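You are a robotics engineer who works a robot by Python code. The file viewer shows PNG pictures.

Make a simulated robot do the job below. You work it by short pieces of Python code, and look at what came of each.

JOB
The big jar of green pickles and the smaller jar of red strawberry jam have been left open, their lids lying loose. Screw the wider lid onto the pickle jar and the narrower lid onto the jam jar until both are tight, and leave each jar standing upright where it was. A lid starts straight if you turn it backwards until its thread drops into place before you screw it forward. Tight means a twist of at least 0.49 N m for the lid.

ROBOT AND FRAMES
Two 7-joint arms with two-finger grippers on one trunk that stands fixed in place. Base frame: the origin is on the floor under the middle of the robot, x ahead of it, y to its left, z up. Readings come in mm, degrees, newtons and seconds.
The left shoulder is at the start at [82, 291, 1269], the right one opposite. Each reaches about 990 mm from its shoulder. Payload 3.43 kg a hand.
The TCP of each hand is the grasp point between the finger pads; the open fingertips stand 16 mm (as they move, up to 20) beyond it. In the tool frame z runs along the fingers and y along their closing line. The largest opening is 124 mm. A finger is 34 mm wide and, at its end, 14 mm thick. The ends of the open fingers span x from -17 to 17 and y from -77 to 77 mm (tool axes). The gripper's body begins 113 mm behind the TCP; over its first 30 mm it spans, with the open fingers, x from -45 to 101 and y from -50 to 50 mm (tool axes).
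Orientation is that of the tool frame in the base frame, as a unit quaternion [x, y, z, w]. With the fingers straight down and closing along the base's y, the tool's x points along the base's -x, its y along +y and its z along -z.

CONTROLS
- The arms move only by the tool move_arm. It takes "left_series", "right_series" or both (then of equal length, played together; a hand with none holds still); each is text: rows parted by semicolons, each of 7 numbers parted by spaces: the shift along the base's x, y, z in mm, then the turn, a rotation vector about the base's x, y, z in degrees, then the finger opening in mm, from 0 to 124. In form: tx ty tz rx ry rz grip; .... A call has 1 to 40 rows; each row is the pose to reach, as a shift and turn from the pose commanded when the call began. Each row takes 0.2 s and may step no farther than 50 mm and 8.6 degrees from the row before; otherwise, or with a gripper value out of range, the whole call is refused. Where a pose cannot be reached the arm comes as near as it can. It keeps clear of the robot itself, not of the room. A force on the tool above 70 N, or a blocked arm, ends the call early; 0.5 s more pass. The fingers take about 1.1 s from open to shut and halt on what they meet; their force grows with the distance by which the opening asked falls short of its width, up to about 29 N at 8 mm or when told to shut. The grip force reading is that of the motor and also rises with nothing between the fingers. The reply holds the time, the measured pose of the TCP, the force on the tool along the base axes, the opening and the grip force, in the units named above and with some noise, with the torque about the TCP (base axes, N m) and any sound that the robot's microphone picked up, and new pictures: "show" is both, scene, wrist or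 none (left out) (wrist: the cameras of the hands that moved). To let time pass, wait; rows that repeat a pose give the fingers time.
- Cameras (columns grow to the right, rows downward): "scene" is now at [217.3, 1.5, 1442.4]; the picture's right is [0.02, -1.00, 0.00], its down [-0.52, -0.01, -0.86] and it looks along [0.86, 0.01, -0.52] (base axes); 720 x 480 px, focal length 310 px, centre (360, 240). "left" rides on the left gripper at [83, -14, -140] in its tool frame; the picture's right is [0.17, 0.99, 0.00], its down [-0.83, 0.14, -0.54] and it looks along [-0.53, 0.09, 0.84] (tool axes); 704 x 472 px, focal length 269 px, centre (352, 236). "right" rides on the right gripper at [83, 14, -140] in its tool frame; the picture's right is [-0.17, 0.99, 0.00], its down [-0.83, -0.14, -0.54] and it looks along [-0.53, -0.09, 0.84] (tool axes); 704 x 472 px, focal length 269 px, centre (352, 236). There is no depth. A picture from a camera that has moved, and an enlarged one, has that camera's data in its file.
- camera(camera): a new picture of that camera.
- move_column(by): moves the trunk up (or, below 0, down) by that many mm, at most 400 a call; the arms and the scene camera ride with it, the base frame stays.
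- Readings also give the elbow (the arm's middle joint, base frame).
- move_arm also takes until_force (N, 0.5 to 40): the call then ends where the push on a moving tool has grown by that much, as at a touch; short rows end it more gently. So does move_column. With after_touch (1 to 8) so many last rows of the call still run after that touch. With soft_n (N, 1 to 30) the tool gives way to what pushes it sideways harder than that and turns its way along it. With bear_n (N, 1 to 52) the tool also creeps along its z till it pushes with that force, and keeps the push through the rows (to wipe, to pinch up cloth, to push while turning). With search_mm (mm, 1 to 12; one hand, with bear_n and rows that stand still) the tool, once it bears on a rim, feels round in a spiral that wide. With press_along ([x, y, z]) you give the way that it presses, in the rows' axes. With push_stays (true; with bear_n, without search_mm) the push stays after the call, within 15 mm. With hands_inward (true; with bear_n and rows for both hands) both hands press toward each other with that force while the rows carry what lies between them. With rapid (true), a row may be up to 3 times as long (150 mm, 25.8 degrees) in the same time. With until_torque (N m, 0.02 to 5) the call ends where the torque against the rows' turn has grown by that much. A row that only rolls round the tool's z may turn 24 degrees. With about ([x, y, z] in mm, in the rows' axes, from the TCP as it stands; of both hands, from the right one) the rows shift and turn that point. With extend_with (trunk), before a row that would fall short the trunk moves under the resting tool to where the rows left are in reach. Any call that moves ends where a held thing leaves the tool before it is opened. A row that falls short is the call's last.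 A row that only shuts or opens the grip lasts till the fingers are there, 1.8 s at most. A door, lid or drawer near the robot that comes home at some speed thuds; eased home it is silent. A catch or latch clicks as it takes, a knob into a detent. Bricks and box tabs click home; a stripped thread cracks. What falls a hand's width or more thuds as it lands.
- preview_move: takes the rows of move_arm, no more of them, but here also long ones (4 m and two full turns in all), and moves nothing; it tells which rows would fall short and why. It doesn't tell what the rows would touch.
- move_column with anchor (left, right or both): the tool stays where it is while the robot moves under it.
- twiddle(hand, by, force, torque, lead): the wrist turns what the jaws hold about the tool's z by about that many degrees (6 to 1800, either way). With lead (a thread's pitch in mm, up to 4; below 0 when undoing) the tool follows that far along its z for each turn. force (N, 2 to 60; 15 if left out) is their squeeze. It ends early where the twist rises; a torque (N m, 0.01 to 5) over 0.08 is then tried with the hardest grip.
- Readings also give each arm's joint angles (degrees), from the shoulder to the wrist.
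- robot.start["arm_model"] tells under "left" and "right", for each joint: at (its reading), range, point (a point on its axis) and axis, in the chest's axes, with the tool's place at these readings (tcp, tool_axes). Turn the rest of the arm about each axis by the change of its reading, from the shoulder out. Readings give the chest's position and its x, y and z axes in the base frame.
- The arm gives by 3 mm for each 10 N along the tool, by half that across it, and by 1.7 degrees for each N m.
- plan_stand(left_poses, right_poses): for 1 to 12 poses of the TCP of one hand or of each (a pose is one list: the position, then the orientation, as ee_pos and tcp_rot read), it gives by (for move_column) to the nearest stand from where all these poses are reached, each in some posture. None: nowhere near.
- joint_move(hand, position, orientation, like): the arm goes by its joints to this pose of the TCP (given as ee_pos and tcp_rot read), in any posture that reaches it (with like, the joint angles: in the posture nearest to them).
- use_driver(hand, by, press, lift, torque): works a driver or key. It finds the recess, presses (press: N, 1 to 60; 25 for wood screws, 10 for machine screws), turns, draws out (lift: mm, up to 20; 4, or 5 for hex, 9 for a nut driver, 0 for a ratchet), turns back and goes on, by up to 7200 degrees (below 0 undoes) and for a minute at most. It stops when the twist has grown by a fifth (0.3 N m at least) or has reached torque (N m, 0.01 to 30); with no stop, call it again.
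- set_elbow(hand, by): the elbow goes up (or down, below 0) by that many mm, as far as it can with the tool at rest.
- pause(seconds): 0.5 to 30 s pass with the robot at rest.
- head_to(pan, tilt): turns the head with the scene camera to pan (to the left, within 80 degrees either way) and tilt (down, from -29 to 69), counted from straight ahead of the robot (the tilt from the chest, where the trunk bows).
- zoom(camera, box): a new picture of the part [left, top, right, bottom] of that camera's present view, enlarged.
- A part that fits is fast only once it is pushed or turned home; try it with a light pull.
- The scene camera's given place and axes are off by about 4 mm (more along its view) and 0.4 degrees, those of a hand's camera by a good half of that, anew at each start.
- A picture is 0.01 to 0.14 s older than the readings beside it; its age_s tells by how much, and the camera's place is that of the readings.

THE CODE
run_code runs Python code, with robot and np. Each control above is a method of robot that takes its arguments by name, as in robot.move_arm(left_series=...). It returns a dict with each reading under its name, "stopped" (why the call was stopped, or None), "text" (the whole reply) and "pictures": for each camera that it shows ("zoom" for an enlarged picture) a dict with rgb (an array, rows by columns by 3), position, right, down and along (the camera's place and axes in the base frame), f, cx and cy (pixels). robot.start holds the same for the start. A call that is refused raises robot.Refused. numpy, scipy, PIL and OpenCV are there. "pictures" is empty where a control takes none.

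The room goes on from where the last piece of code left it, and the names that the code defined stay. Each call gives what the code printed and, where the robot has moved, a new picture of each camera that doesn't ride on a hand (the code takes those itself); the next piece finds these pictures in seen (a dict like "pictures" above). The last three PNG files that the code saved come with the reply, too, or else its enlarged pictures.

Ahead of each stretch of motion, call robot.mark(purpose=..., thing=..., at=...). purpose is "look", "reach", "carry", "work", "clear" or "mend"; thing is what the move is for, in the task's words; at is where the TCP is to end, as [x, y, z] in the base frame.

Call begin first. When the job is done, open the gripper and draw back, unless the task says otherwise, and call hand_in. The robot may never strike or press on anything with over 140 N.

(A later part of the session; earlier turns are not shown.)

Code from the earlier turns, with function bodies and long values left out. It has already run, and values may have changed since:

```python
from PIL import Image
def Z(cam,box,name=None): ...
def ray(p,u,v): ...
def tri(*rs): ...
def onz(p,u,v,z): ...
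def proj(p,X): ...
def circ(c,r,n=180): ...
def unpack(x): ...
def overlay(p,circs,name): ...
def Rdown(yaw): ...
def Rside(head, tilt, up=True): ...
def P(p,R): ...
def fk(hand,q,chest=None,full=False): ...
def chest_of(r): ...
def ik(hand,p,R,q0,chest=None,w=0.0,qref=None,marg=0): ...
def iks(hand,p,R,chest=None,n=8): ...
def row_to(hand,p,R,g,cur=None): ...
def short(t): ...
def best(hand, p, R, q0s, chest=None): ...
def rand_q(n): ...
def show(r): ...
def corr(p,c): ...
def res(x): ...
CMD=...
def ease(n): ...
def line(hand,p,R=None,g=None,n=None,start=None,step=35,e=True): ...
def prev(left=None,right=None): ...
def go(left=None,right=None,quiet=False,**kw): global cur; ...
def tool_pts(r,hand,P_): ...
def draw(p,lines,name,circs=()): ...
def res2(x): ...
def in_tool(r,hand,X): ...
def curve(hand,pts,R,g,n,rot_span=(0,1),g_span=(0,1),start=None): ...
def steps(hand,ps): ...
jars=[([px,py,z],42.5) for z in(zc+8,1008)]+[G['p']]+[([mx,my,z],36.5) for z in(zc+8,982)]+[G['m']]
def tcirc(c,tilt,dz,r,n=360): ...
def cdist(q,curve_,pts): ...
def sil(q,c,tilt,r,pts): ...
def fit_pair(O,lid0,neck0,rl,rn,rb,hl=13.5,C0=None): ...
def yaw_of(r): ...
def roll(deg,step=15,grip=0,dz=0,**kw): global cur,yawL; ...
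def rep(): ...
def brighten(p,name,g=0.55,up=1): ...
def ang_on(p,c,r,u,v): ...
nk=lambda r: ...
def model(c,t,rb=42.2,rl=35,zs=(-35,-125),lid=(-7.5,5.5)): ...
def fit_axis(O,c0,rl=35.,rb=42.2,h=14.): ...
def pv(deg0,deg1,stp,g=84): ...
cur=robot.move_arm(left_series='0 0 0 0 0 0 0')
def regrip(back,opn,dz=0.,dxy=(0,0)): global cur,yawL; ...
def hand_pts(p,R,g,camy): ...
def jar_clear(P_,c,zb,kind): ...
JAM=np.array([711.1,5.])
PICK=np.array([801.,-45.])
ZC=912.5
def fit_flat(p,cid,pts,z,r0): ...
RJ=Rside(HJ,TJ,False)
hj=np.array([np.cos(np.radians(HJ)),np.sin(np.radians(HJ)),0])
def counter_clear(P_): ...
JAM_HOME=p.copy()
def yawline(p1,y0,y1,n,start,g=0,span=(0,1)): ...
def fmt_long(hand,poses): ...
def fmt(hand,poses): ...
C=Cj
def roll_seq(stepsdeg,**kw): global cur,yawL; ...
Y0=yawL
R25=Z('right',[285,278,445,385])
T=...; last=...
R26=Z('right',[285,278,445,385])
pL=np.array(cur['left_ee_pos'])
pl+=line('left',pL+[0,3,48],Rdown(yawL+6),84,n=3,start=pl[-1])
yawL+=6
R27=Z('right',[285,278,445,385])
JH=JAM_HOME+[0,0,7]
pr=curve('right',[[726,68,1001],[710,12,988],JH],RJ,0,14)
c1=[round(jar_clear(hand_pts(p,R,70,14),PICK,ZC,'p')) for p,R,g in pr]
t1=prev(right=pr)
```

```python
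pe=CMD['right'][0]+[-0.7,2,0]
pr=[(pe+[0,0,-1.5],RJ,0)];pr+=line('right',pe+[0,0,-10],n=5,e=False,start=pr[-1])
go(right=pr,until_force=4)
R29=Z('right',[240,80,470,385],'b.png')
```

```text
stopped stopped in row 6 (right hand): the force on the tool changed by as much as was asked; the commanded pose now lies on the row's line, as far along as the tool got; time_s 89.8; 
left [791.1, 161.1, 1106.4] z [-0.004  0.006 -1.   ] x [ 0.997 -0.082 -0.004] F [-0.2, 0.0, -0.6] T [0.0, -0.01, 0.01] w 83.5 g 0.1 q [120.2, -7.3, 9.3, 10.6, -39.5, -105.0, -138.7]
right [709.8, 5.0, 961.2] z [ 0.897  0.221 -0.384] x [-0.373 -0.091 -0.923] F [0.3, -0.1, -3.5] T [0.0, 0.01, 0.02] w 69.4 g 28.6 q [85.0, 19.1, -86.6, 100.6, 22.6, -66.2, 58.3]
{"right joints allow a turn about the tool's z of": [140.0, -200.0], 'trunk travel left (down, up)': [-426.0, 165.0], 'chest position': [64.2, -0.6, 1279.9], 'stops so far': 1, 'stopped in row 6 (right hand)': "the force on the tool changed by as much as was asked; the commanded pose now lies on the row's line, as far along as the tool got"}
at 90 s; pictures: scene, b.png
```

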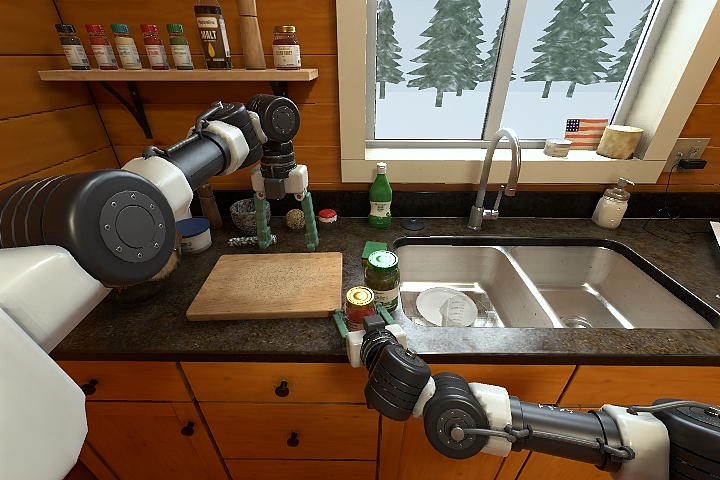

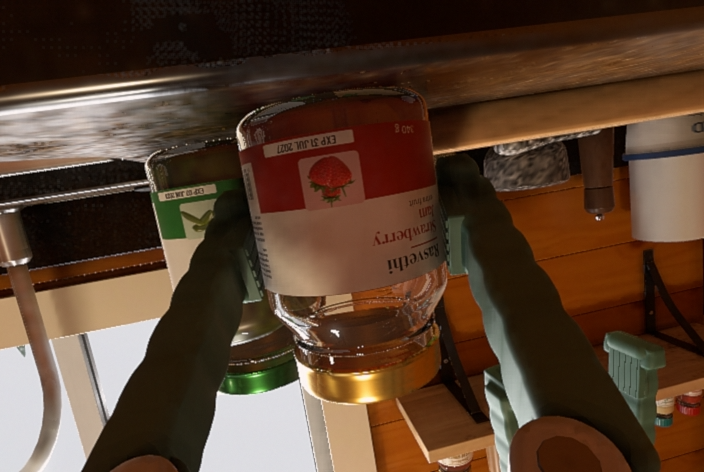

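```python
p0=np.array(cur['right_ee_pos']);CMD['right']=[p0.copy(),RJ,0]
p1=p0+[0,0,-0.7]
end=p1-115*hj+[0,-25,60]
pr=[(p1,RJ,0),(p1,RJ,88)]
pr+=curve('right',[p1-65*hj+[0,0,20],end],RJ,100,8,g_span=(0.4,1),start=pr[-1])
print([round(jar_clear(hand_pts(p,R,g,14),PICK,ZC,'p')) for p,R,g in pr[1:]],[round(jar_clear(hand_pts(p,R,g,14),JAM,ZC,'m')) for p,R,g in pr[1:]])
t1=prev(right=pr);print(t1)
if 'every row' in t1:
    robot.mark(purpose='clear',thing='jam jar',at=[float(v) for v in end])
    go(right=pr)
    S30=Z('scene',[320,245,420,350],'a.png');draw(corr(S30,C['S']),[],'b.png',jars);R30=Z('right',[250,70,470,260]);Image.fromarray(np.ascontiguousarray(R30['rgb'][::-1,::-1])).save('c.png')
```

```text
[9, 20, 36, 56, 75, 94, 110, 127, 136] [2, 3, 5, 11, 28, 44, 56, 66, 72]
every row is in reach
stopped None; time_s 92.4; 
left [790.8, 161.0, 1106.7] z [-0.002  0.006 -1.   ] x [ 0.997 -0.082 -0.002] F [-0.1, -0.2, 0.5] T [-0.02, 0.01, -0.02] w 83.5 g 0.1 q [120.2, -7.3, 9.3, 10.6, -39.6, -105.0, -138.7]
right [597.3, -49.2, 1022.3] z [ 0.896  0.219 -0.386] x [-0.376 -0.088 -0.922] F [-0.4, 0.5, 0.2] T [0.01, 0.03, -0.03] w 100.6 g 0.0 q [117.9, 19.3, -130.5, 126.7, 58.2, -86.6, 64.8]
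{"right joints allow a turn about the tool's z of": [110.0, -310.0], 'trunk travel left (down, up)': [-426.0, 165.0], 'chest position': [63.8, -0.7, 1280.0], 'stops so far': 1}
at 92 s; pictures: scene, a.png, b.png, c.png
```

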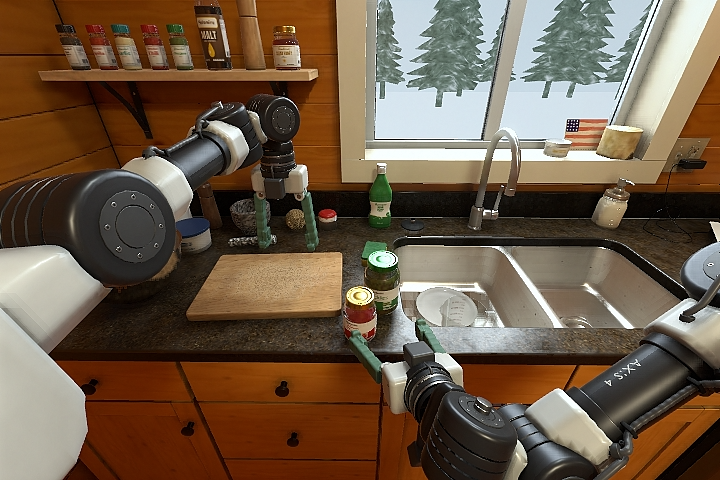

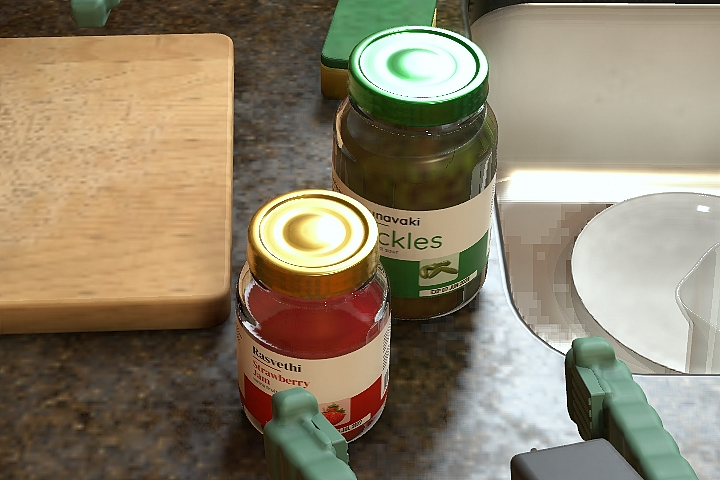

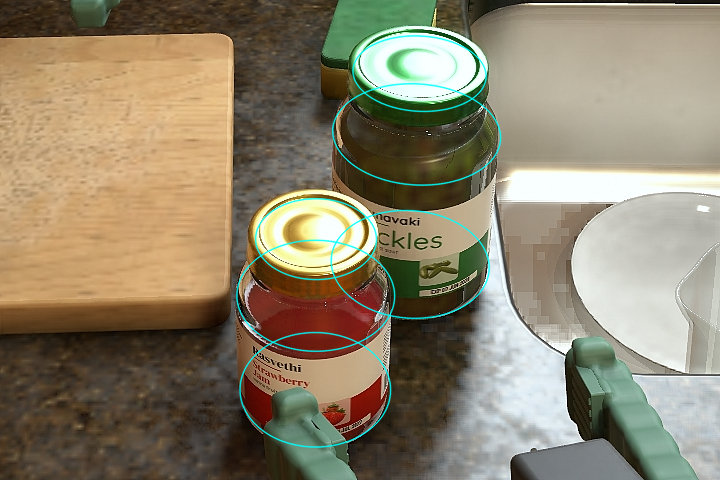

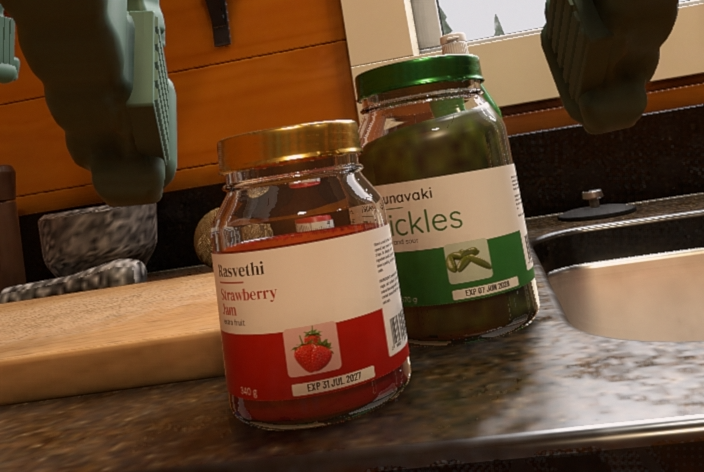

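Request:
hand_in()

```text
Handed in.
```

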